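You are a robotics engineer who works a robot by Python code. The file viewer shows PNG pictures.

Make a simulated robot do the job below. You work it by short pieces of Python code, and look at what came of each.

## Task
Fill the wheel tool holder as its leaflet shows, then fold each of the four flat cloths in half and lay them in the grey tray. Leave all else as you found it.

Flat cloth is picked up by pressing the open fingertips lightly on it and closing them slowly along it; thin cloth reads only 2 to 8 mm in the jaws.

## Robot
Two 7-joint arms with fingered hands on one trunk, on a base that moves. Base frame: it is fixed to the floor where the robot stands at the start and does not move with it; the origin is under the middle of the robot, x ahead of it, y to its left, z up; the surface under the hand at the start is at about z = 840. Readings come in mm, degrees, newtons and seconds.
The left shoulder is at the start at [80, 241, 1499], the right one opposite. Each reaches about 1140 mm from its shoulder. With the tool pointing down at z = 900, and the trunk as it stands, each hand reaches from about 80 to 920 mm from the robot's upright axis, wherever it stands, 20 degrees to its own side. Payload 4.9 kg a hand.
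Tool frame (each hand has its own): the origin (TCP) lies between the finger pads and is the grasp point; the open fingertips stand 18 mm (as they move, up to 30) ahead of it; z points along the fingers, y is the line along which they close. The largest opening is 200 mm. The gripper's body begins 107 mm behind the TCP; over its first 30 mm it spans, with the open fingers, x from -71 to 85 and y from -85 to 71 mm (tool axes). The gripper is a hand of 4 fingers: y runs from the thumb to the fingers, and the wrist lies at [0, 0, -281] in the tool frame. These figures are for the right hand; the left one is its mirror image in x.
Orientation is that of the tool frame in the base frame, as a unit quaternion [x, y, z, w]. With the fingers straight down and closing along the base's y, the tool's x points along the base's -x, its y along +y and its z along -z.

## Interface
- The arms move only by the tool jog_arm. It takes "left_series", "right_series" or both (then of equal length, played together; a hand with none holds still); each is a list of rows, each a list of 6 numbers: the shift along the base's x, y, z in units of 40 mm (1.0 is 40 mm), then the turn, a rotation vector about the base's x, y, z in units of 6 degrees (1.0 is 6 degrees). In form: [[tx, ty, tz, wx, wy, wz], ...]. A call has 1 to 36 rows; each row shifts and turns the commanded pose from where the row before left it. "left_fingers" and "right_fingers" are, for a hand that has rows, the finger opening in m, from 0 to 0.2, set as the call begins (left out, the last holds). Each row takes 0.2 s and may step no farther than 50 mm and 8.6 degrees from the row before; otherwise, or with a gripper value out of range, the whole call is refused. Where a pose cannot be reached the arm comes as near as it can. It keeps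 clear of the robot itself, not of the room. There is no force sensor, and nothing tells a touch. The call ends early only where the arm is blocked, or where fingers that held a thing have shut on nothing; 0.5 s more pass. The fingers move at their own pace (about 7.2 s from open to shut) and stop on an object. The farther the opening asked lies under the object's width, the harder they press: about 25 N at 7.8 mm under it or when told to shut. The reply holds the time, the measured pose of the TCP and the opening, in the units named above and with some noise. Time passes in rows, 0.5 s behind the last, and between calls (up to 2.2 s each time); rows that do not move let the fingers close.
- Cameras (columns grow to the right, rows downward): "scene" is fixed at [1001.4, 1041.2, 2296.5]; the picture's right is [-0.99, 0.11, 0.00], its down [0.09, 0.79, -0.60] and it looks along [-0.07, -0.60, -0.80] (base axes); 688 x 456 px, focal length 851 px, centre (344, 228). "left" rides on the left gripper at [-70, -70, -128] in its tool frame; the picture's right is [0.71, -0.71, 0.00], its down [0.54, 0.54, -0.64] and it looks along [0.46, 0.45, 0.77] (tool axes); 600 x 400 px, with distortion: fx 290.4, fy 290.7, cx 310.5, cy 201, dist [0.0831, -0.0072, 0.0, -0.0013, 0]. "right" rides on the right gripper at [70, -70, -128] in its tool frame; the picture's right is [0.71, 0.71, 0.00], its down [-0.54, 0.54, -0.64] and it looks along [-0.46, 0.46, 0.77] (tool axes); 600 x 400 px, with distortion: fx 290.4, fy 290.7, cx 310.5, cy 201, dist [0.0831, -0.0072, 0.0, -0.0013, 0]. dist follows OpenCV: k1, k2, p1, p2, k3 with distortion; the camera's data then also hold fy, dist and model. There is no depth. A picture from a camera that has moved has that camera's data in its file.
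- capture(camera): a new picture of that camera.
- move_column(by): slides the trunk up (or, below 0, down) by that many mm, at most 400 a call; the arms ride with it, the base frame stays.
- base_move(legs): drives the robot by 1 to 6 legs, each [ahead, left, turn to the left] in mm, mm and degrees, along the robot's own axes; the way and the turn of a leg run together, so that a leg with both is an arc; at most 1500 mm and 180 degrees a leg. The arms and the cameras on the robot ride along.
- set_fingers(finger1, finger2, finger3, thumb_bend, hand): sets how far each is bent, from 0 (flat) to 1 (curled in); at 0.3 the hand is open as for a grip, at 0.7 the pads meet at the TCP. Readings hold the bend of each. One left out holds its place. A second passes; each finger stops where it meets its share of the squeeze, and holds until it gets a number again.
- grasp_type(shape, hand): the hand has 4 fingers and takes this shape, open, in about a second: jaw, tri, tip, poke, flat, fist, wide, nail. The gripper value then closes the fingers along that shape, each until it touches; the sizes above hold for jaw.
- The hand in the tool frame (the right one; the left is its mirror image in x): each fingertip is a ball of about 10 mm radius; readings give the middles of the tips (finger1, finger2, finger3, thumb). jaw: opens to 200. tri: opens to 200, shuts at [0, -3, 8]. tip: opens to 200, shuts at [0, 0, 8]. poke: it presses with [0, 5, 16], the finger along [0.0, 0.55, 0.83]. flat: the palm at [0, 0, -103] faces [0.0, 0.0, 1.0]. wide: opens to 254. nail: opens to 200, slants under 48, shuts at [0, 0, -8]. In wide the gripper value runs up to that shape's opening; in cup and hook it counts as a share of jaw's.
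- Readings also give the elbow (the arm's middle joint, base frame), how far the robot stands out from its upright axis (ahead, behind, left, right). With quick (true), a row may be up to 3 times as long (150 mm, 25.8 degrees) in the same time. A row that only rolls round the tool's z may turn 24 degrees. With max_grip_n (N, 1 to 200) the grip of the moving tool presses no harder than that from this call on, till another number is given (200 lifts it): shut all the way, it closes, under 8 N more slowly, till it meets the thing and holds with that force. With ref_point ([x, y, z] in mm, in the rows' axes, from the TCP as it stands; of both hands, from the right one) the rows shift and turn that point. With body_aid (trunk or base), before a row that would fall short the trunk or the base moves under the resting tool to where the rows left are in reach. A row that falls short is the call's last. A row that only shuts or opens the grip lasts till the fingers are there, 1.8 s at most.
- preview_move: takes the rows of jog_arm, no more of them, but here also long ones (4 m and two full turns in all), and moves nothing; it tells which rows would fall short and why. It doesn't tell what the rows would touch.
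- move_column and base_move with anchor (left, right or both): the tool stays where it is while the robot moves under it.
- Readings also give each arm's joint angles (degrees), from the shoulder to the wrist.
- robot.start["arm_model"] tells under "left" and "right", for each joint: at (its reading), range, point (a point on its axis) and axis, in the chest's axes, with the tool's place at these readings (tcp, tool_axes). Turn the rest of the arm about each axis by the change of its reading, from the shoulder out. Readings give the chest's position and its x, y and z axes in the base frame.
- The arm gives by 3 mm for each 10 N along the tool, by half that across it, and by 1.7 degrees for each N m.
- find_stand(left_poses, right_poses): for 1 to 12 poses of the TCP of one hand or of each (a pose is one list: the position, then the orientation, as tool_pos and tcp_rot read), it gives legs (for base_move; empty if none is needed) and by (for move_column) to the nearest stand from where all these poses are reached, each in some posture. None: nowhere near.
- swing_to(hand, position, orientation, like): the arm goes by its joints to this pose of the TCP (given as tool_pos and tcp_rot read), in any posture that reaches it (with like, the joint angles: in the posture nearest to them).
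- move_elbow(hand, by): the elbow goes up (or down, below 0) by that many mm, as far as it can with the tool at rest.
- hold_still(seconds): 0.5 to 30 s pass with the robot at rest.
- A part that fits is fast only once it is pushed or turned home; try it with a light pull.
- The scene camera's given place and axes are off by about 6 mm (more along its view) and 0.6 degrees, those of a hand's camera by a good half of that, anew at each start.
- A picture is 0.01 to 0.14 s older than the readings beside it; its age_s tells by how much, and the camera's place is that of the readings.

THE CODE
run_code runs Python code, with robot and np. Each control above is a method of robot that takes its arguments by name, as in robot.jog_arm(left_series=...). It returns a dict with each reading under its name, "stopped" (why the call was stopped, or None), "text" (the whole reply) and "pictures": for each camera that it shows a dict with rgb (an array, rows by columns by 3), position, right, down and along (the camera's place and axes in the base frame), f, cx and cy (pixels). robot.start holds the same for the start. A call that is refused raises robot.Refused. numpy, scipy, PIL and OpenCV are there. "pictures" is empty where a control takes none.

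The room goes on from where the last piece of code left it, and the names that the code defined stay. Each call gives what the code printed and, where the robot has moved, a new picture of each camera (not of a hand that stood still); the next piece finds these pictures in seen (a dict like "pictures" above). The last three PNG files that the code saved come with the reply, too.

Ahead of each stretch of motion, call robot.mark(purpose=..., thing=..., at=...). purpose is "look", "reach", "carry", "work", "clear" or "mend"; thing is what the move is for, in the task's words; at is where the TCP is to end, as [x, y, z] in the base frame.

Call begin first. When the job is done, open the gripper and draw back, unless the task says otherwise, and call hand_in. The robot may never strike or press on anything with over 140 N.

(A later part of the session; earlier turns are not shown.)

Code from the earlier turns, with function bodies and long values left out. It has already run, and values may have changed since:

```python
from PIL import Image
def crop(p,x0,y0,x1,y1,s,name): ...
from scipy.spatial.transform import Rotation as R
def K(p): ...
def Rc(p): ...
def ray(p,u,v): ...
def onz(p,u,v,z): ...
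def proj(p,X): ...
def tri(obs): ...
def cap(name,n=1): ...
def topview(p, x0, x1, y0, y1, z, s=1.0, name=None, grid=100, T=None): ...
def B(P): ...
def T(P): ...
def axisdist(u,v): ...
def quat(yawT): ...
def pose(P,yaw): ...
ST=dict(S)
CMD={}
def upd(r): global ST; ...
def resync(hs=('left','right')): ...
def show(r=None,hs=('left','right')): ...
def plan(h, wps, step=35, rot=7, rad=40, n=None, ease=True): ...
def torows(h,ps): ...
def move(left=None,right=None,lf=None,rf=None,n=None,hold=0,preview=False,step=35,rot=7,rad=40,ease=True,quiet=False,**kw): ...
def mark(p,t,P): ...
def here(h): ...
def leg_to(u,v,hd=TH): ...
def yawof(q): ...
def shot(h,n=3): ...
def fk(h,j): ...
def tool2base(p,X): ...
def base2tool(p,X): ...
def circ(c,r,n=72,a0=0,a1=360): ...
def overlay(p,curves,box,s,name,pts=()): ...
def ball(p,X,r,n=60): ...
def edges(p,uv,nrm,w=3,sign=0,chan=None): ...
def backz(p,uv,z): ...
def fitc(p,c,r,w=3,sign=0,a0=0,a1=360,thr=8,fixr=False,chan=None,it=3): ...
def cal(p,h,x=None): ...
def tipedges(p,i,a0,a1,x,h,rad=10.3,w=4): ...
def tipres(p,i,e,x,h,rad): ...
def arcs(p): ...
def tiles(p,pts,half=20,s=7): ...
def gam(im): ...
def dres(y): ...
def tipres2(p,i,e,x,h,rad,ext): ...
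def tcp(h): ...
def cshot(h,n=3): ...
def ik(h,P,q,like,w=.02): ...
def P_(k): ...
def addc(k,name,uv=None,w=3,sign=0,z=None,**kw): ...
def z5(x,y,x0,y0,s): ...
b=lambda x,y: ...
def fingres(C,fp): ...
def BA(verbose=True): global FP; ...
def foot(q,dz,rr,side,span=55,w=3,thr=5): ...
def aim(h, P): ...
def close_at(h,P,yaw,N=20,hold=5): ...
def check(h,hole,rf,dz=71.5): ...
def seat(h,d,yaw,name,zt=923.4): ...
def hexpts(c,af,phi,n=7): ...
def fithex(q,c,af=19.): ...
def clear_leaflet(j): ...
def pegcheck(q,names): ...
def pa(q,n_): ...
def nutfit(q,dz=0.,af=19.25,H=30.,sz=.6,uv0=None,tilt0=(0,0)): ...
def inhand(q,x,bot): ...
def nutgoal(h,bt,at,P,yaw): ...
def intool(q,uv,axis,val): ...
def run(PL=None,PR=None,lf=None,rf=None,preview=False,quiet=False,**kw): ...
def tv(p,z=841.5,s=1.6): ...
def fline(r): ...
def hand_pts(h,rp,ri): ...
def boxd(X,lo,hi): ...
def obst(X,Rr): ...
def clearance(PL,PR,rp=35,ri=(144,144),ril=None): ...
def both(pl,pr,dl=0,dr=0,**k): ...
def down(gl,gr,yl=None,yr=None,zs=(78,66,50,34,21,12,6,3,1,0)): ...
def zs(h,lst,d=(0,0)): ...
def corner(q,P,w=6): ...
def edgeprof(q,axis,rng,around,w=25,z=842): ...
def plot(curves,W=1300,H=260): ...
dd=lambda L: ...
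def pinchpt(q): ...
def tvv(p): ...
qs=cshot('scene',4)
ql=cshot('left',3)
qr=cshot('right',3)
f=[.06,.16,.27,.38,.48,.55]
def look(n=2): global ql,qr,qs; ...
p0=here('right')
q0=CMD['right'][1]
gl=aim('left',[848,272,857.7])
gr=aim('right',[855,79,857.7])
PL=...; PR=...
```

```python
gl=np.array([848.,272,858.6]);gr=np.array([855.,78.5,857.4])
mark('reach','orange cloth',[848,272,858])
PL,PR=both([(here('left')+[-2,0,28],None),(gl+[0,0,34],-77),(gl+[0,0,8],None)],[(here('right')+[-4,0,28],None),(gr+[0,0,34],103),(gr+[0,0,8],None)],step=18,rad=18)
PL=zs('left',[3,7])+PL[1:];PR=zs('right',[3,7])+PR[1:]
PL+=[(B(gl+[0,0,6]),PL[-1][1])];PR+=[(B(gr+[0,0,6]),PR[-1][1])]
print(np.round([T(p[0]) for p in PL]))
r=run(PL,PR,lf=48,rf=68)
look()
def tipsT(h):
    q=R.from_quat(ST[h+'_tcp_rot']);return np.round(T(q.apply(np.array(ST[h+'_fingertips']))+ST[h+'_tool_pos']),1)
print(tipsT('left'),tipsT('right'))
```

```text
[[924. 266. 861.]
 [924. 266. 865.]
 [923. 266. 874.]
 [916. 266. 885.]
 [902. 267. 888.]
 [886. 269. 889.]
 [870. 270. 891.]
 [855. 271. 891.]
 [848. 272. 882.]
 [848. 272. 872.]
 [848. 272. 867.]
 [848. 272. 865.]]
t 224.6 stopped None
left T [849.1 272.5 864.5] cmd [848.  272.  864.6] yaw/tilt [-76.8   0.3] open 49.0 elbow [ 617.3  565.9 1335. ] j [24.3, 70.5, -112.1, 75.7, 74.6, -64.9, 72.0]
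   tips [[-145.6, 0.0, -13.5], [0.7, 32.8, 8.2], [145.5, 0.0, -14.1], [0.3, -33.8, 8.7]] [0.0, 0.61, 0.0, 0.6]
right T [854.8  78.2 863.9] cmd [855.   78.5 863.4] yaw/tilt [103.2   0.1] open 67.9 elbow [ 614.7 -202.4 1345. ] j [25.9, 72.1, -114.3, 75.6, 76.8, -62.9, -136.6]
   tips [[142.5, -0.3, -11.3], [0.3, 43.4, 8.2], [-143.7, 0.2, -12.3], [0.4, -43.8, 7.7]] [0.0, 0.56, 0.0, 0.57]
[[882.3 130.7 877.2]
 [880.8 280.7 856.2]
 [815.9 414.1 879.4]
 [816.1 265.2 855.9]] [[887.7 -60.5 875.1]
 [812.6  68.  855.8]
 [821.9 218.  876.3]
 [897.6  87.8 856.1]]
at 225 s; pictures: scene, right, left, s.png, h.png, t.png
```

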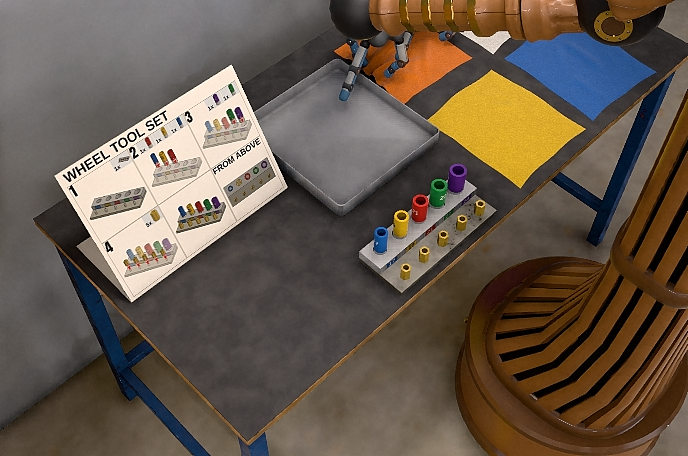

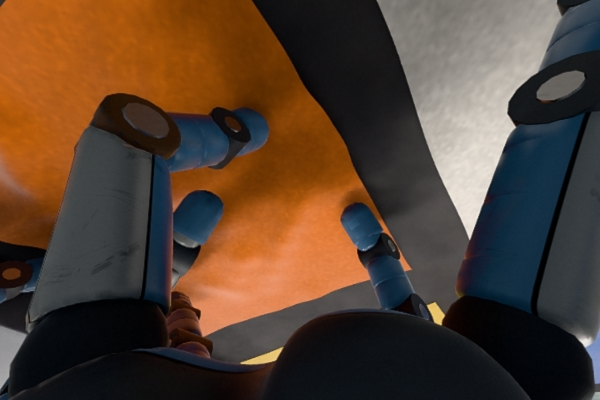

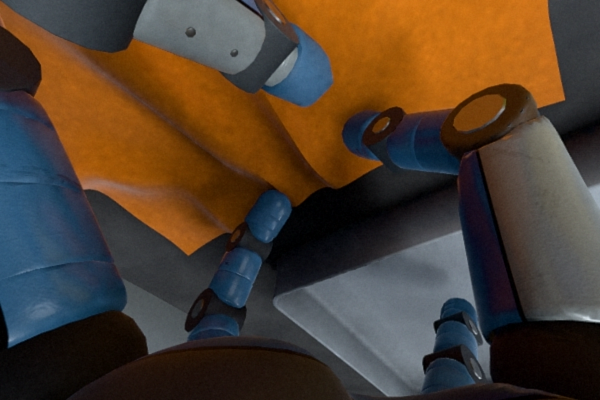

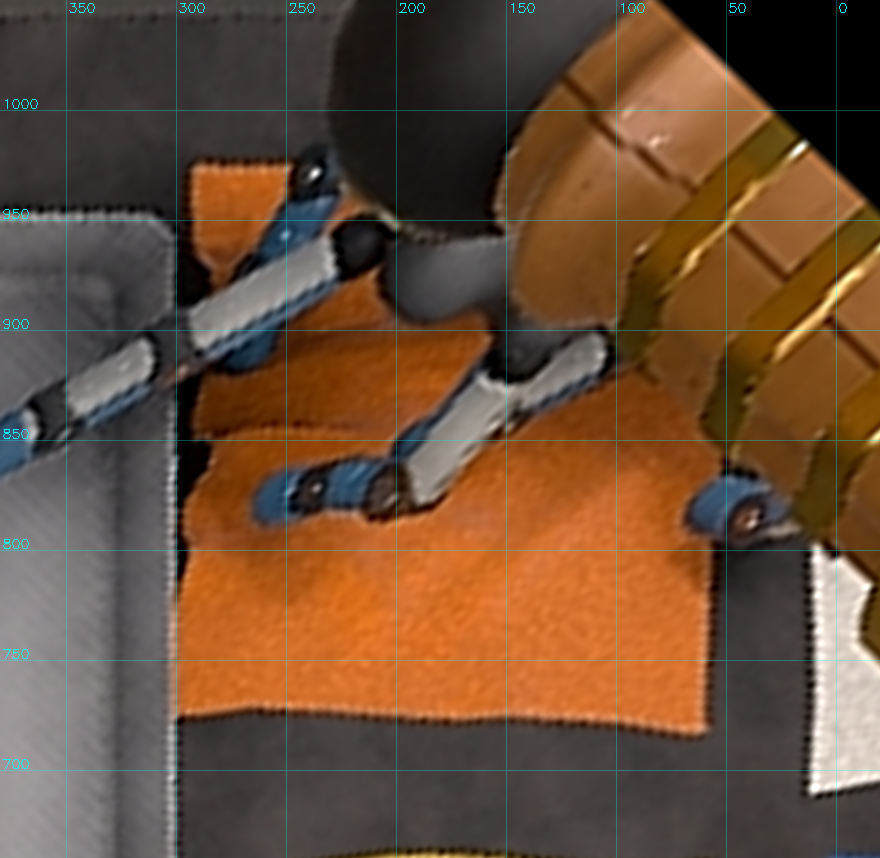

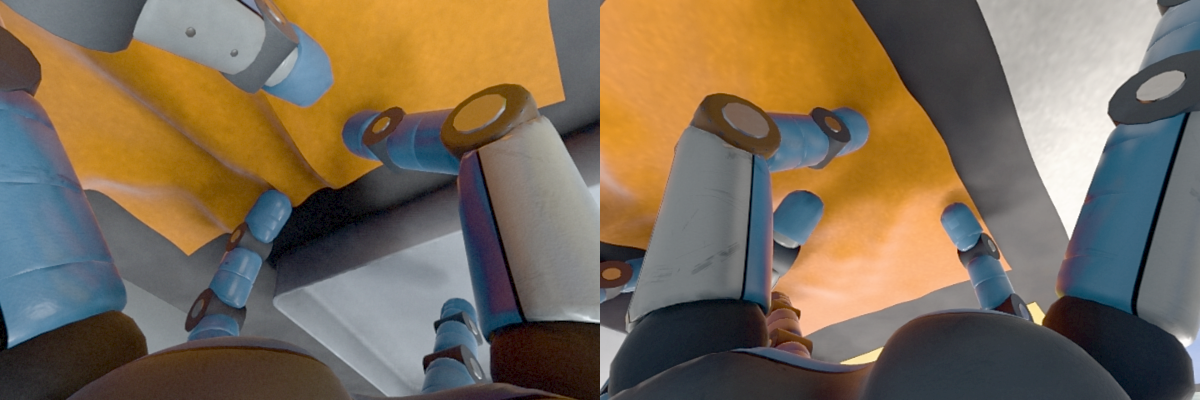

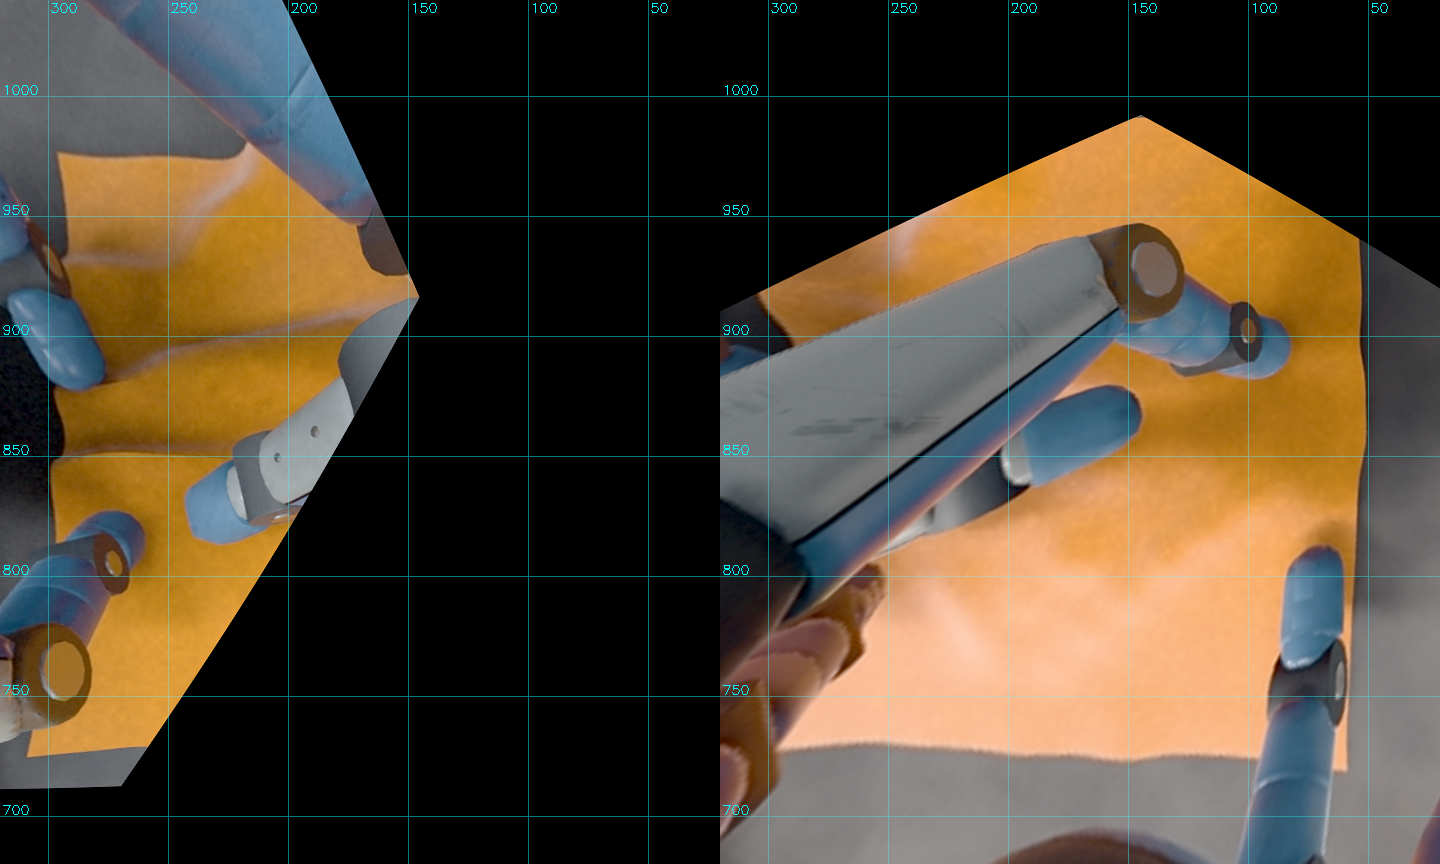

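```python
gl=np.array([848.,270.5,858.1]);gr=np.array([855.,80,857.3])
mark('work','orange cloth',[848,271,858])
PL,PR=down(gl,gr,zs=(3,1,0))
r=run(PL,PR)
print(tipsT('left')[[1,3]],tipsT('right')[[1,3]])
r=upd(robot.set_fingers(finger1=0,finger3=0,finger2=.63,thumb_bend=.63,hand='right'))
r=upd(robot.set_fingers(finger1=0,finger3=0,finger2=.66,thumb_bend=.66,hand='left'))
show(r)
print(tipsT('left')[[1,3]],tipsT('right')[[1,3]])
look()
```

```text
t 225.6 stopped None
left T [848.5 271.  859.6] cmd [848.  270.5 858.1] yaw/tilt [-76.8   0.3] open 48.3 elbow [ 616.2  563.  1331. ] j [24.0, 70.0, -112.0, 75.0, 74.3, -64.7, 71.8]
   tips [[-145.6, 0.0, -13.5], [0.7, 32.8, 8.2], [145.5, 0.0, -14.1], [0.3, -33.8, 8.7]] [0.0, 0.61, 0.0, 0.6]
right T [855.   80.3 859.7] cmd [855.   80.  857.3] yaw/tilt [103.2   0. ] open 68.5 elbow [ 615.  -198.8 1341. ] j [25.6, 71.6, -114.2, 74.9, 76.6, -62.6, -136.8]
   tips [[142.5, -0.3, -11.3], [0.3, 43.4, 8.2], [-143.7, 0.2, -12.3], [0.4, -43.8, 7.7]] [0.0, 0.56, 0.0, 0.56]
[[880.3 279.2 851.4]
 [815.5 263.6 850.9]] [[812.8  70.1 851.5]
 [897.7  89.9 852. ]]
t 228.1 stopped None
left T [850.5 271.3 860.8] cmd [848.  270.5 858.1] yaw/tilt [-76.7   0.4] open 138.7 elbow [ 617.6  563.1 1331. ] j [24.0, 70.1, -112.0, 74.9, 74.0, -64.5, 72.0]
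   tips [[-149.8, 0.5, -16.4], [0.1, 23.5, 9.4], [150.1, 0.6, -16.7], [0.1, -19.6, 8.6]] [0.0, 0.64, 0.0, 0.66]
right T [853.   79.9 861.3] cmd [855.   80.  857.3] yaw/tilt [103.3   1. ] open 132.0 elbow [ 616.2 -197.2 1341. ] j [25.2, 71.7, -113.9, 74.2, 77.6, -63.5, -137.5]
   tips [[142.5, -0.3, -11.3], [0.4, 34.5, 10.3], [-145.5, 0.5, -11.3], [-0.3, -26.8, 9.6]] [0.0, 0.6, 0.0, 0.63]
[[873.4 276.8 851.5]
 [831.5 266.9 852.1]] [[819.4  71.5 851.6]
 [878.9  86.3 851.2]]
at 228 s; pictures: scene, right, left, s.png, h.png, t.png
```

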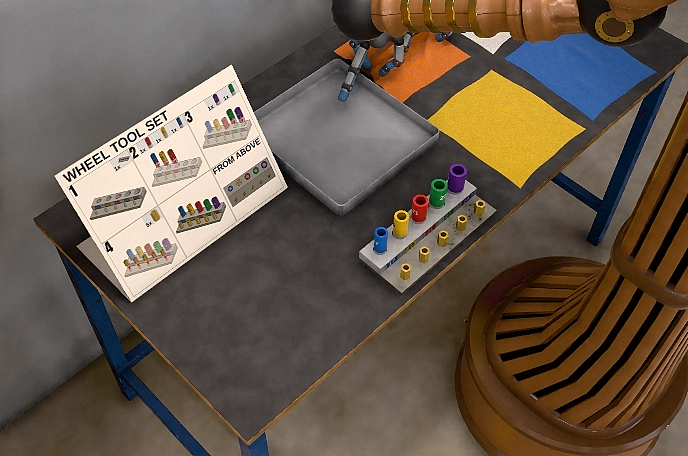

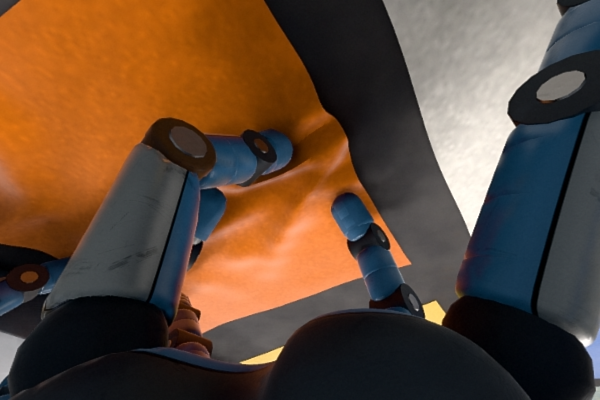

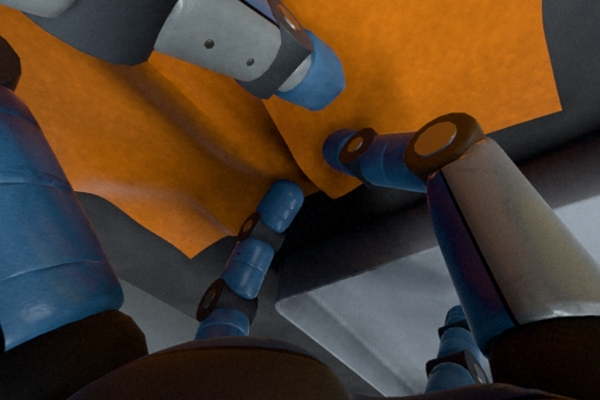

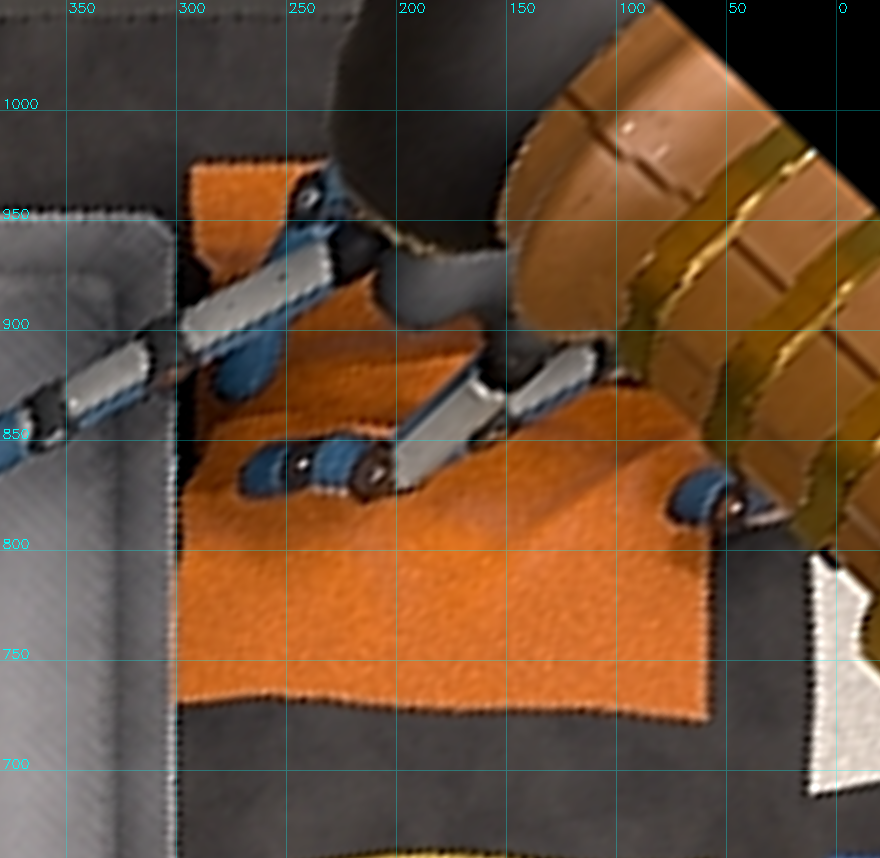

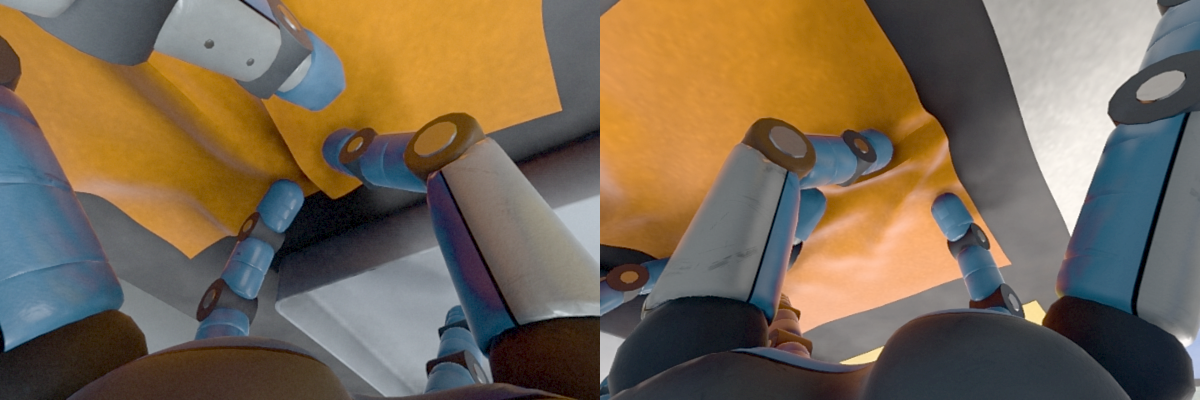

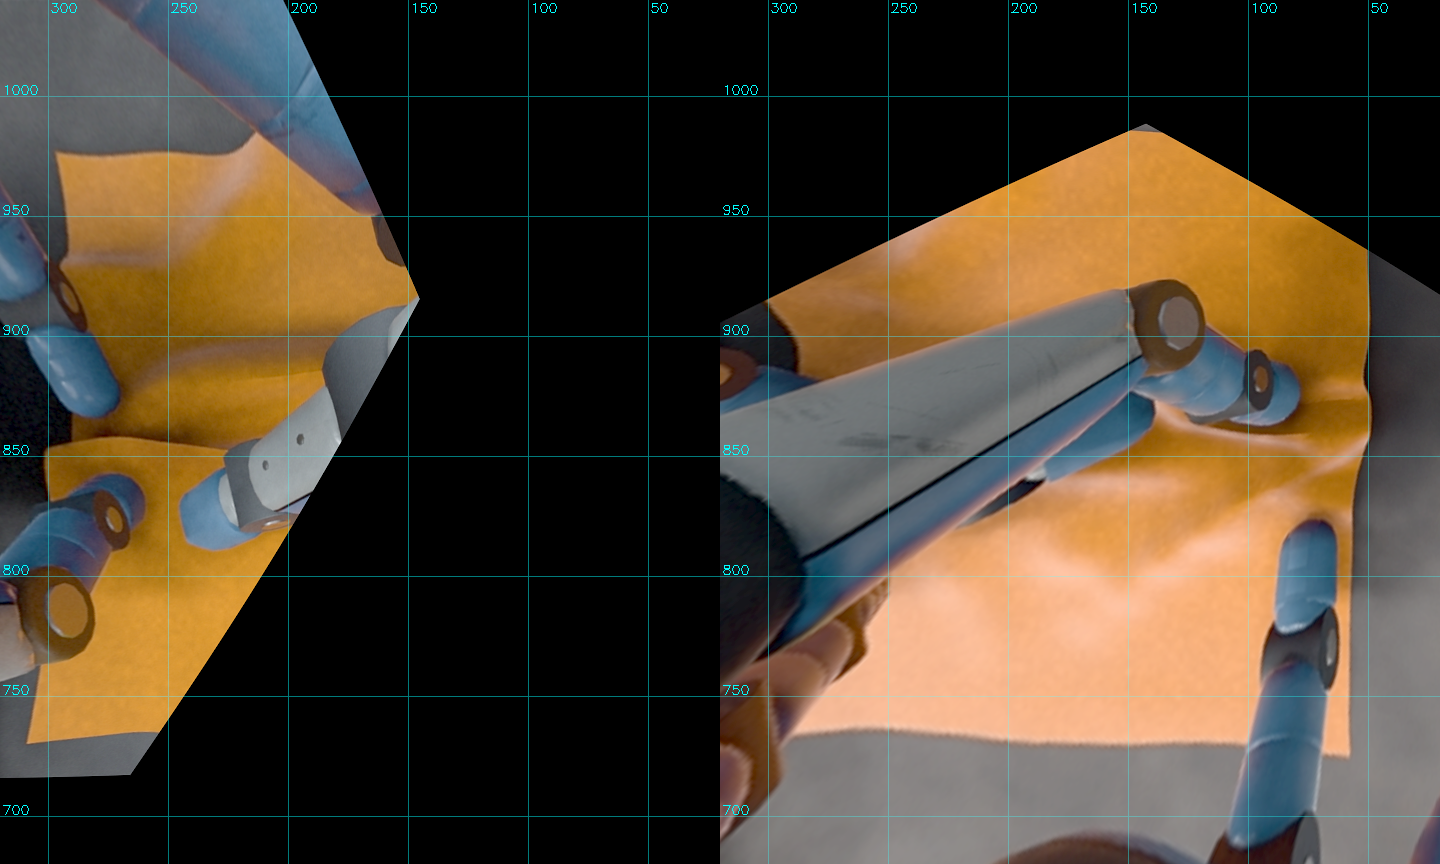

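```python
qr=cshot('right',6);ql=cshot('left',6)
def zoom(q,box,s): return np.array(Image.fromarray(gam(q['rgb'])).crop(box).resize((int((box[2]-box[0])*s),int((box[3]-box[1])*s)),Image.LANCZOS))
Image.fromarray(np.hstack([zoom(ql,(220,80,420,260),3.6),zoom(qr,(200,80,400,260),3.6)])).save('z.png')
```

```text
at 228 s; pictures: z.png
```

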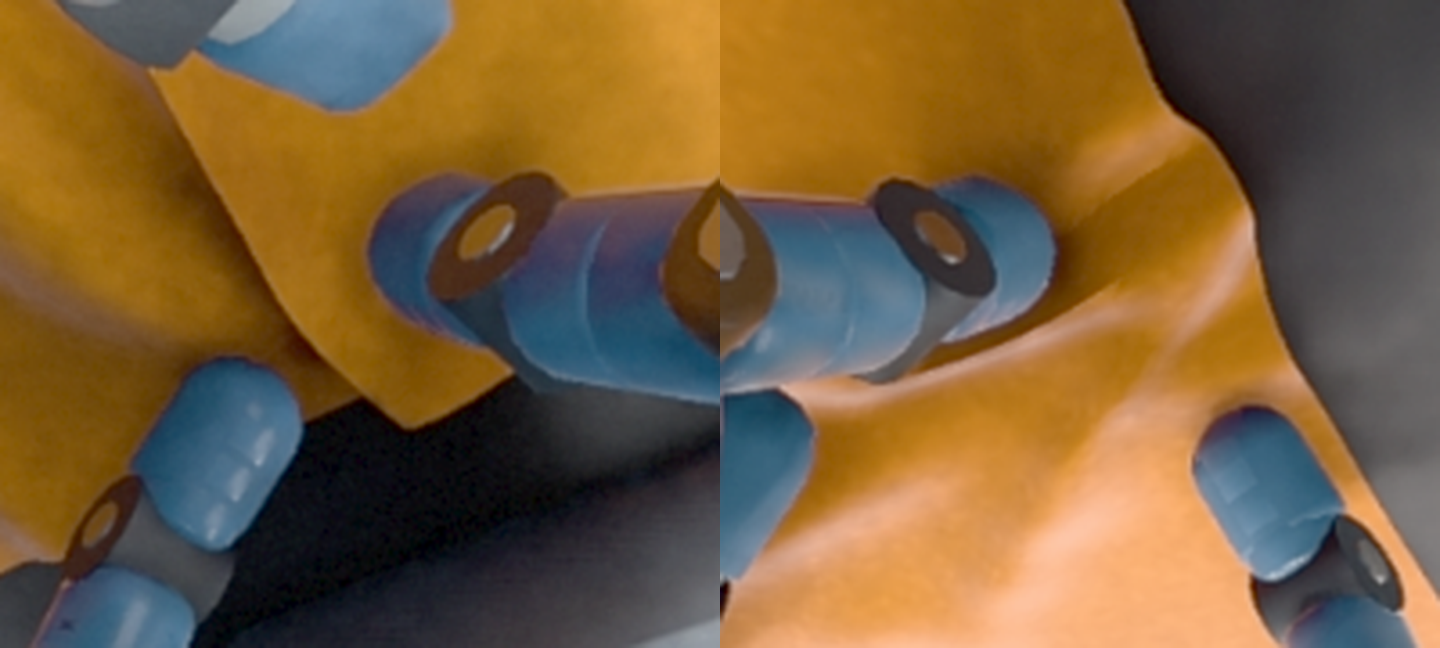

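```python
r=run(None,zs('right',[1.8]),quiet=True)
r=upd(robot.set_fingers(finger2=.665,thumb_bend=.665,hand='right'))
show(r,['right'])
print(tipsT('left')[[1,3]],tipsT('right')[[1,3]])
def zz(n=4):
    global ql,qr
    qr=cshot('right',n);ql=cshot('left',n)
    Image.fromarray(np.hstack([zoom(ql,(200,70,420,270),3.2),zoom(qr,(190,70,410,270),3.2)])).save('z.png')
qs=cshot('scene',2);Image.fromarray(topview(qs,660,1050,-20,380,841.5,2.2,None,T=B,grid=50)).save('s.png')
zz();Image.fromarray(np.hstack([gam(tvv(ql)),gam(tvv(qr))])).save('t.png')
```

```text
t 230.0 stopped None
right T [854.6  80.  860.4] cmd [855.   80.  859.1] yaw/tilt [103.2   0.4] open 130.9 elbow [ 615.  -198.8 1342. ] j [25.5, 71.7, -114.1, 74.7, 76.9, -63.0, -137.0]
   tips [[142.5, -0.3, -11.3], [0.2, 21.8, 8.8], [-145.5, 0.5, -11.3], [0.4, -20.2, 7.7]] [0.0, 0.65, 0.0, 0.66]
[[871.9 276.9 851.3]
 [831.8 267.2 851.6]] [[833.4  74.8 851.7]
 [874.3  84.2 852.6]]
at 230 s; pictures: scene, s.png, z.png, t.png
```

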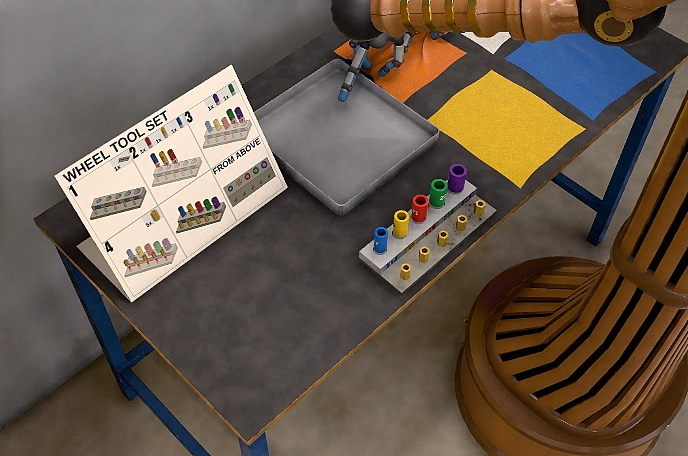

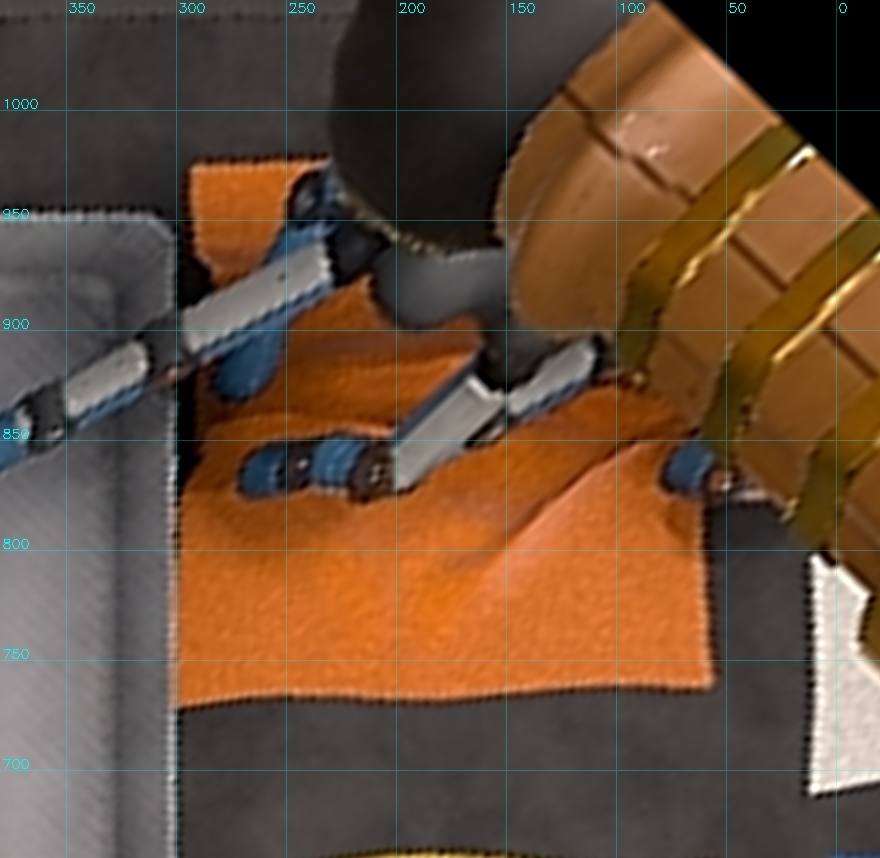

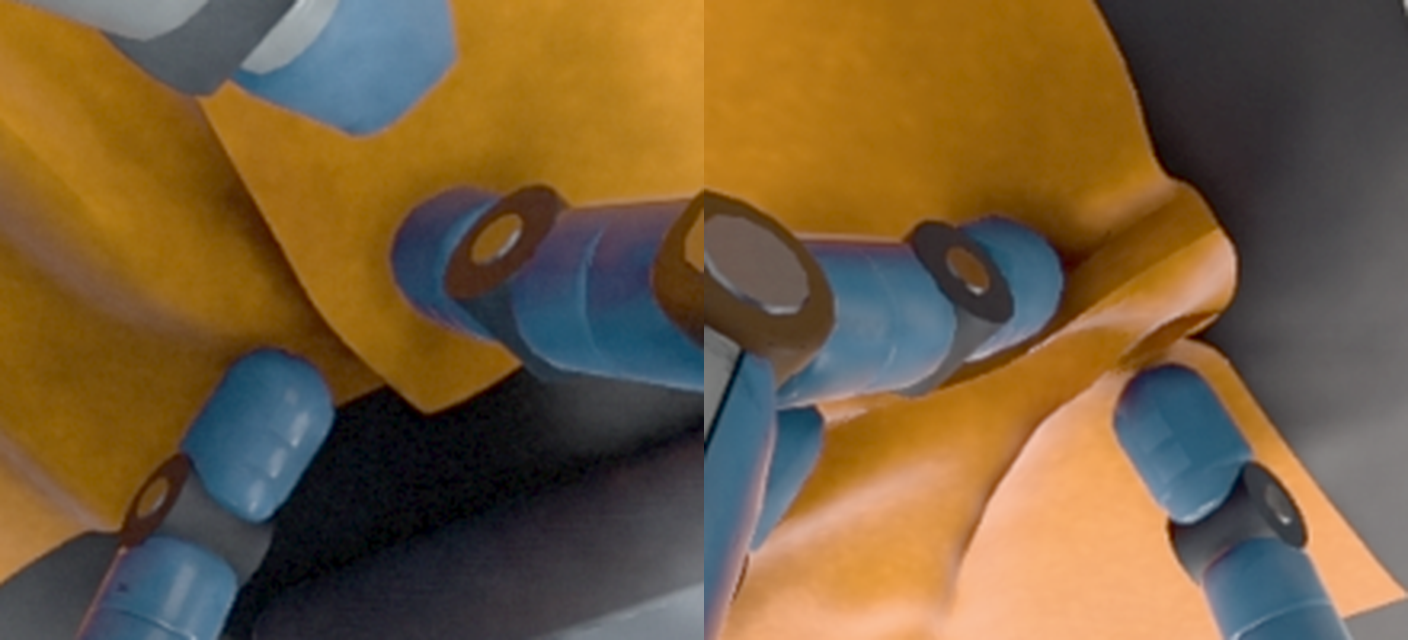

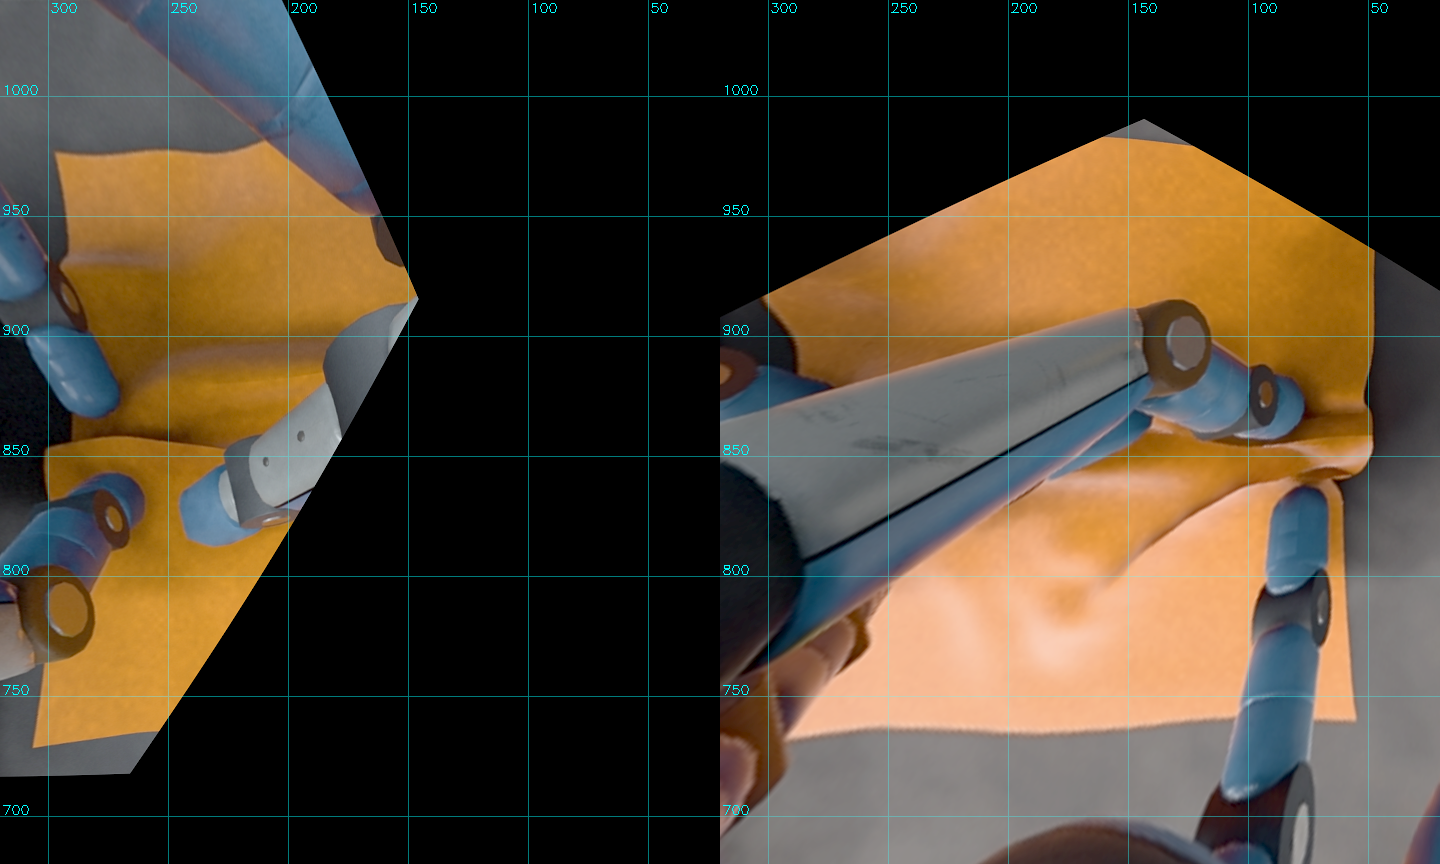

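```python
r=run(zs('left',[1.5,2.5,3,3.2,3.4,3.5,3.5]),zs('right',[0.2,.4,.6,.9,1.3,1.8,1.8]),lf=0,rf=0,max_grip_n=20)
print(tipsT('left')[[1,3]],tipsT('right')[[1,3]])
for h in('left','right'):
    t=np.array(ST[h+'_fingertips']);print(h,np.linalg.norm(t[1]-t[3]))
zz()
```

```text
t 231.9 stopped None
left T [848.7 270.6 861. ] cmd [848.  270.5 861.6] yaw/tilt [-76.8   0.3] open 5.1 elbow [ 616.8  563.7 1331. ] j [24.1, 70.1, -111.9, 75.3, 74.3, -64.9, 72.0]
   tips [[-133.4, 0.1, -3.9], [-0.1, 13.0, 5.1], [135.2, 0.4, -4.6], [-0.9, -0.4, 5.1]] [0.13, 0.7, 0.13, 0.7]
right T [854.9  79.9 862.2] cmd [855.   80.  860.9] yaw/tilt [103.2   0.1] open 3.5 elbow [ 614.6 -201.  1343. ] j [25.8, 71.9, -114.1, 75.3, 76.6, -62.9, -136.6]
   tips [[131.9, 0.0, -2.3], [0.0, 15.6, 6.7], [-131.9, 0.1, -1.6], [-0.6, -2.7, 7.4]] [0.15, 0.68, 0.15, 0.7]
[[861.4 273.5 855.9]
 [848.5 269.7 855.9]] [[839.7  76.3 855.5]
 [857.4  81.1 854.8]]
left 13.423859355639868
right 18.32320932587957
at 232 s; pictures: scene, right, left, z.png
```

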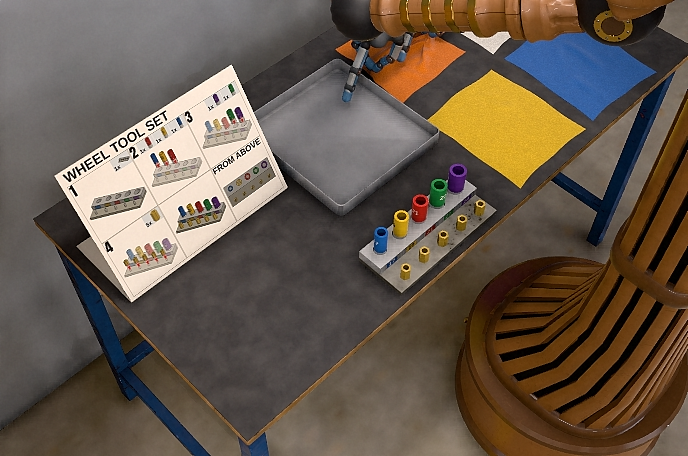

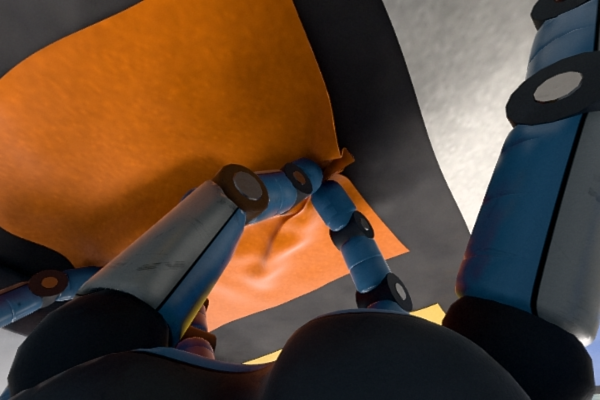

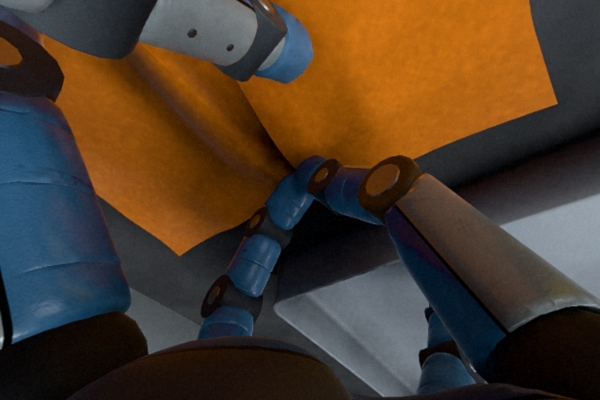

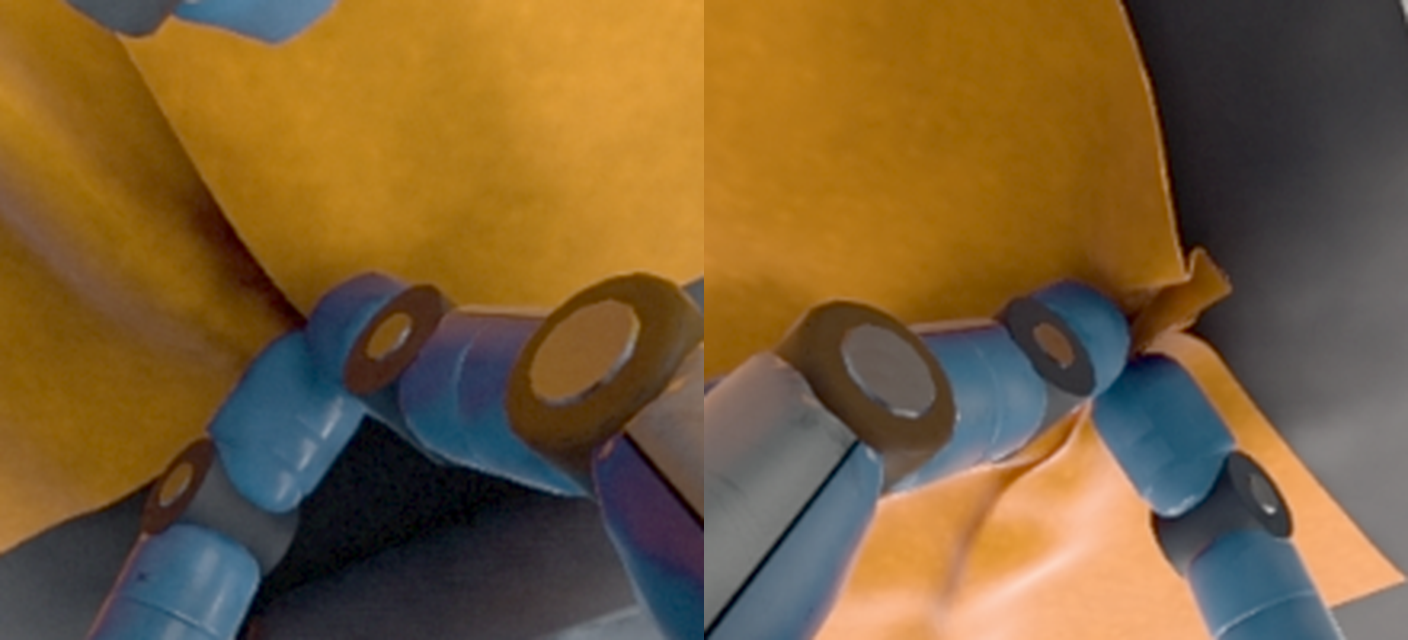

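```python
mark('carry','orange cloth',[848,271,1000])
r=run(zs('left',[3,8,14,19,22]),zs('right',[3,8,14,19,22]))
for h in('left','right'):
    t=np.array(ST[h+'_fingertips']);print(h,np.linalg.norm(t[1]-t[3]))
qs=cshot('scene',2);Image.fromarray(topview(qs,660,1050,-20,380,841.5,2.2,None,T=B,grid=50)).save('s.png')
zz()
```

```text
time_s: 233.2
left_tool_pos: [736.7, -502.3, 882.7]
left_tcp_rot: [0.902, 0.432, 0.002, -0.001]
left_opening: 0.0
left_shape: tip
left_bend: [0.0, 0.68, 0.0, 0.71]
left_fingertips: [[-146.5, 0.3, -12.8], [-0.2, 13.4, 9.6], [146.6, 0.3, -13.0], [0.0, -4.3, 10.3]]
left_joint angles: [24.8, 72.1, -111.8, 77.8, 75.3, -65.8, 73.0]
left_elbow: [832.0, -137.0, 1346.0]
right_tool_pos: [589.4, -625.0, 882.8]
right_tcp_rot: [-0.432, 0.902, 0.001, 0.0]
right_opening: 3.5
right_shape: tip
right_bend: [0.26, 0.68, 0.26, 0.7]
right_fingertips: [[115.9, 0.0, 6.1], [0.0, 15.6, 6.7], [-116.3, 0.3, 6.8], [-0.6, -2.7, 7.4]]
right_joint angles: [26.6, 73.4, -113.3, 77.7, 77.0, -64.3, -135.7]
right_elbow: [215.0, -614.0, 1354.0]
left joints allow a turn about the tool's z of: [240.0, -130.0]
right joints allow a turn about the tool's z of: [330.0, -30.0]
trunk travel left (down, up): [-516.0, 324.0]
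robot x, y, heading: [238.5, 8.8, -52.0]
stands out: [820.0, 300.0, 470.0, 480.0]
chest position: [241.3, -1.5, 1497.6]
chest axes: [[0.6142, -0.7891, -0.0056], [0.7892, 0.6142, 0.0001], [0.0034, -0.0044, 1.0]]
stopped in row 5 (left hand): the held thing left the tool; the commanded pose is now the measured one
t 233.2 stopped stopped in row 5 (left hand): the held thing left the tool; the commanded pose is now the measured one
left T [849.4 271.3 882.7] cmd [849.4 271.3 882.7] yaw/tilt [-76.8   0.3] open 0.0 elbow [ 620.2  571.3 1346. ] j [24.8, 72.1, -111.8, 77.8, 75.3, -65.8, 73.0]
   tips [[-146.5, 0.3, -12.8], [-0.2, 13.4, 9.6], [146.6, 0.3, -13.0], [0.0, -4.3, 10.3]] [0.0, 0.68, 0.0, 0.71]
right T [855.4  79.7 882.8] cmd [855.4  79.7 882.8] yaw/tilt [103.2   0.1] open 3.5 elbow [ 616.2 -208.6 1354. ] j [26.6, 73.4, -113.3, 77.7, 77.0, -64.3, -135.7]
   tips [[115.9, 0.0, 6.1], [0.0, 15.6, 6.7], [-116.3, 0.3, 6.8], [-0.6, -2.7, 7.4]] [0.26, 0.68, 0.26, 0.7]
left 17.71496542474752
right 18.32320932587957
at 234 s; pictures: scene, right, left, s.png, z.png
```

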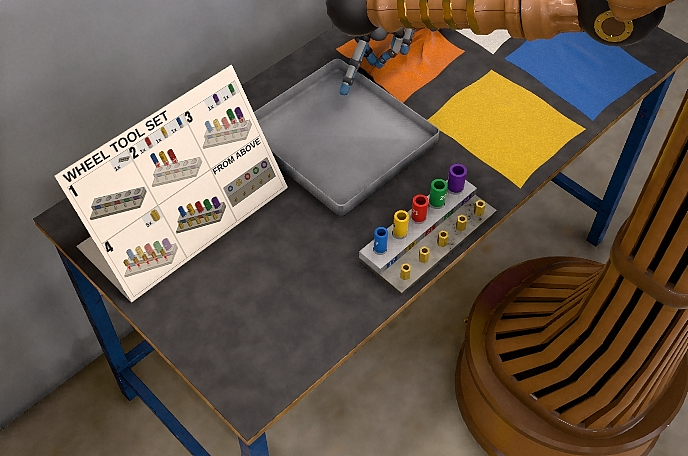

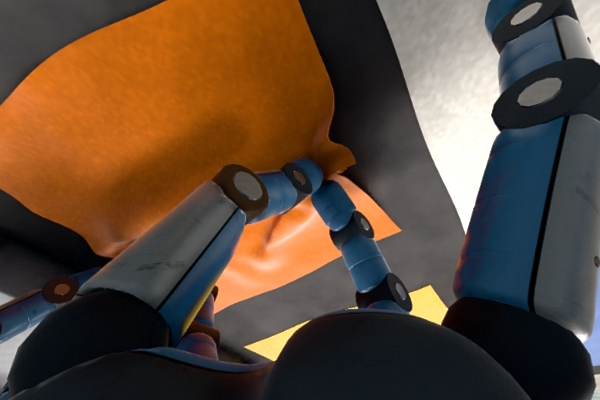

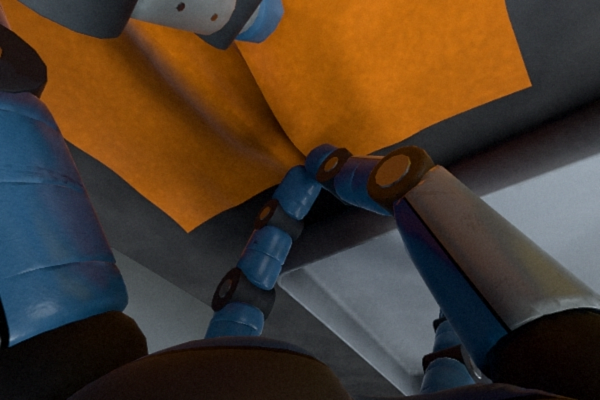

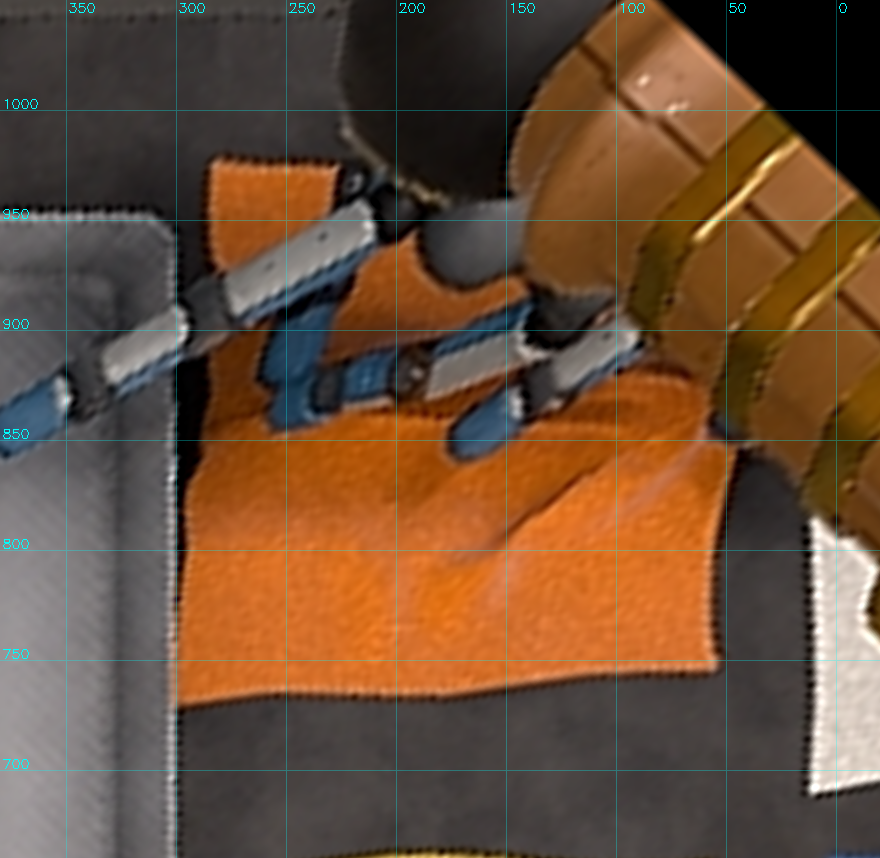

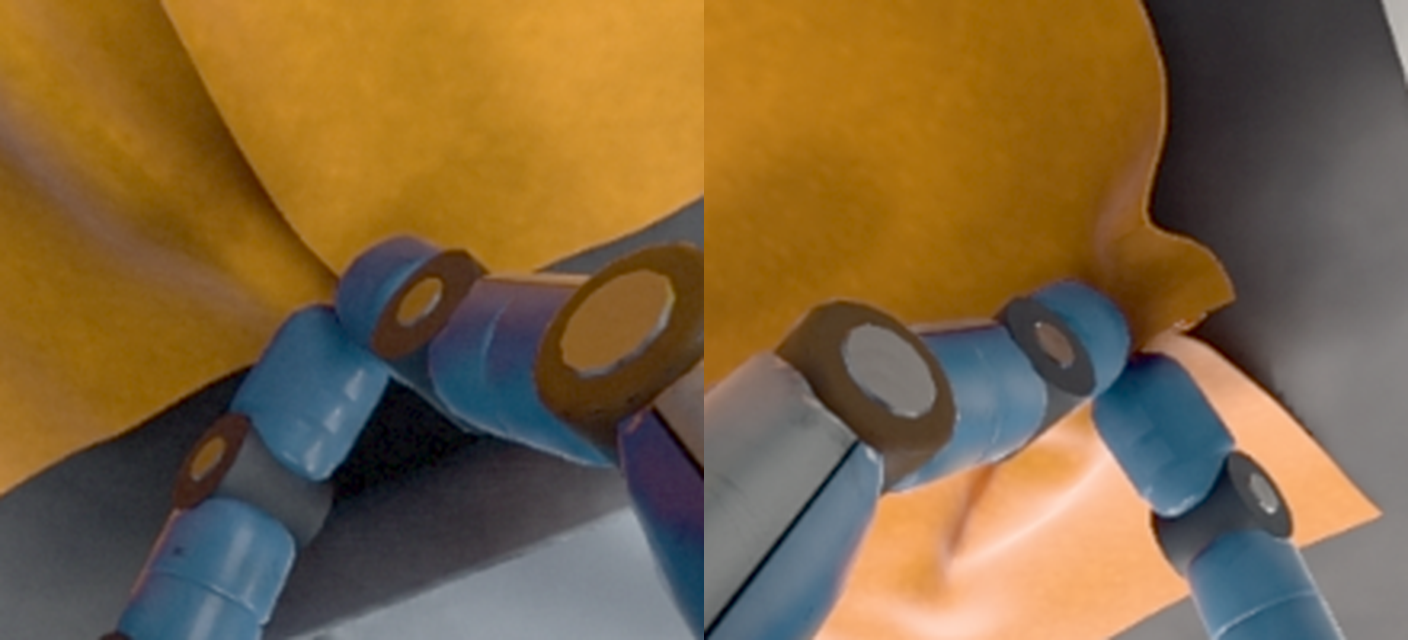

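```python
qs=cshot('scene',6);ql=cshot('left',5)
a=topview(qs,700,1010,150,330,843,3.4,None,T=B,grid=50);b=gam(topview(ql,700,1010,150,330,843,3.4,None,T=B,grid=50))
Image.fromarray(np.hstack([a,b])).save('s.png')
```

```text
at 234 s; pictures: s.png
```

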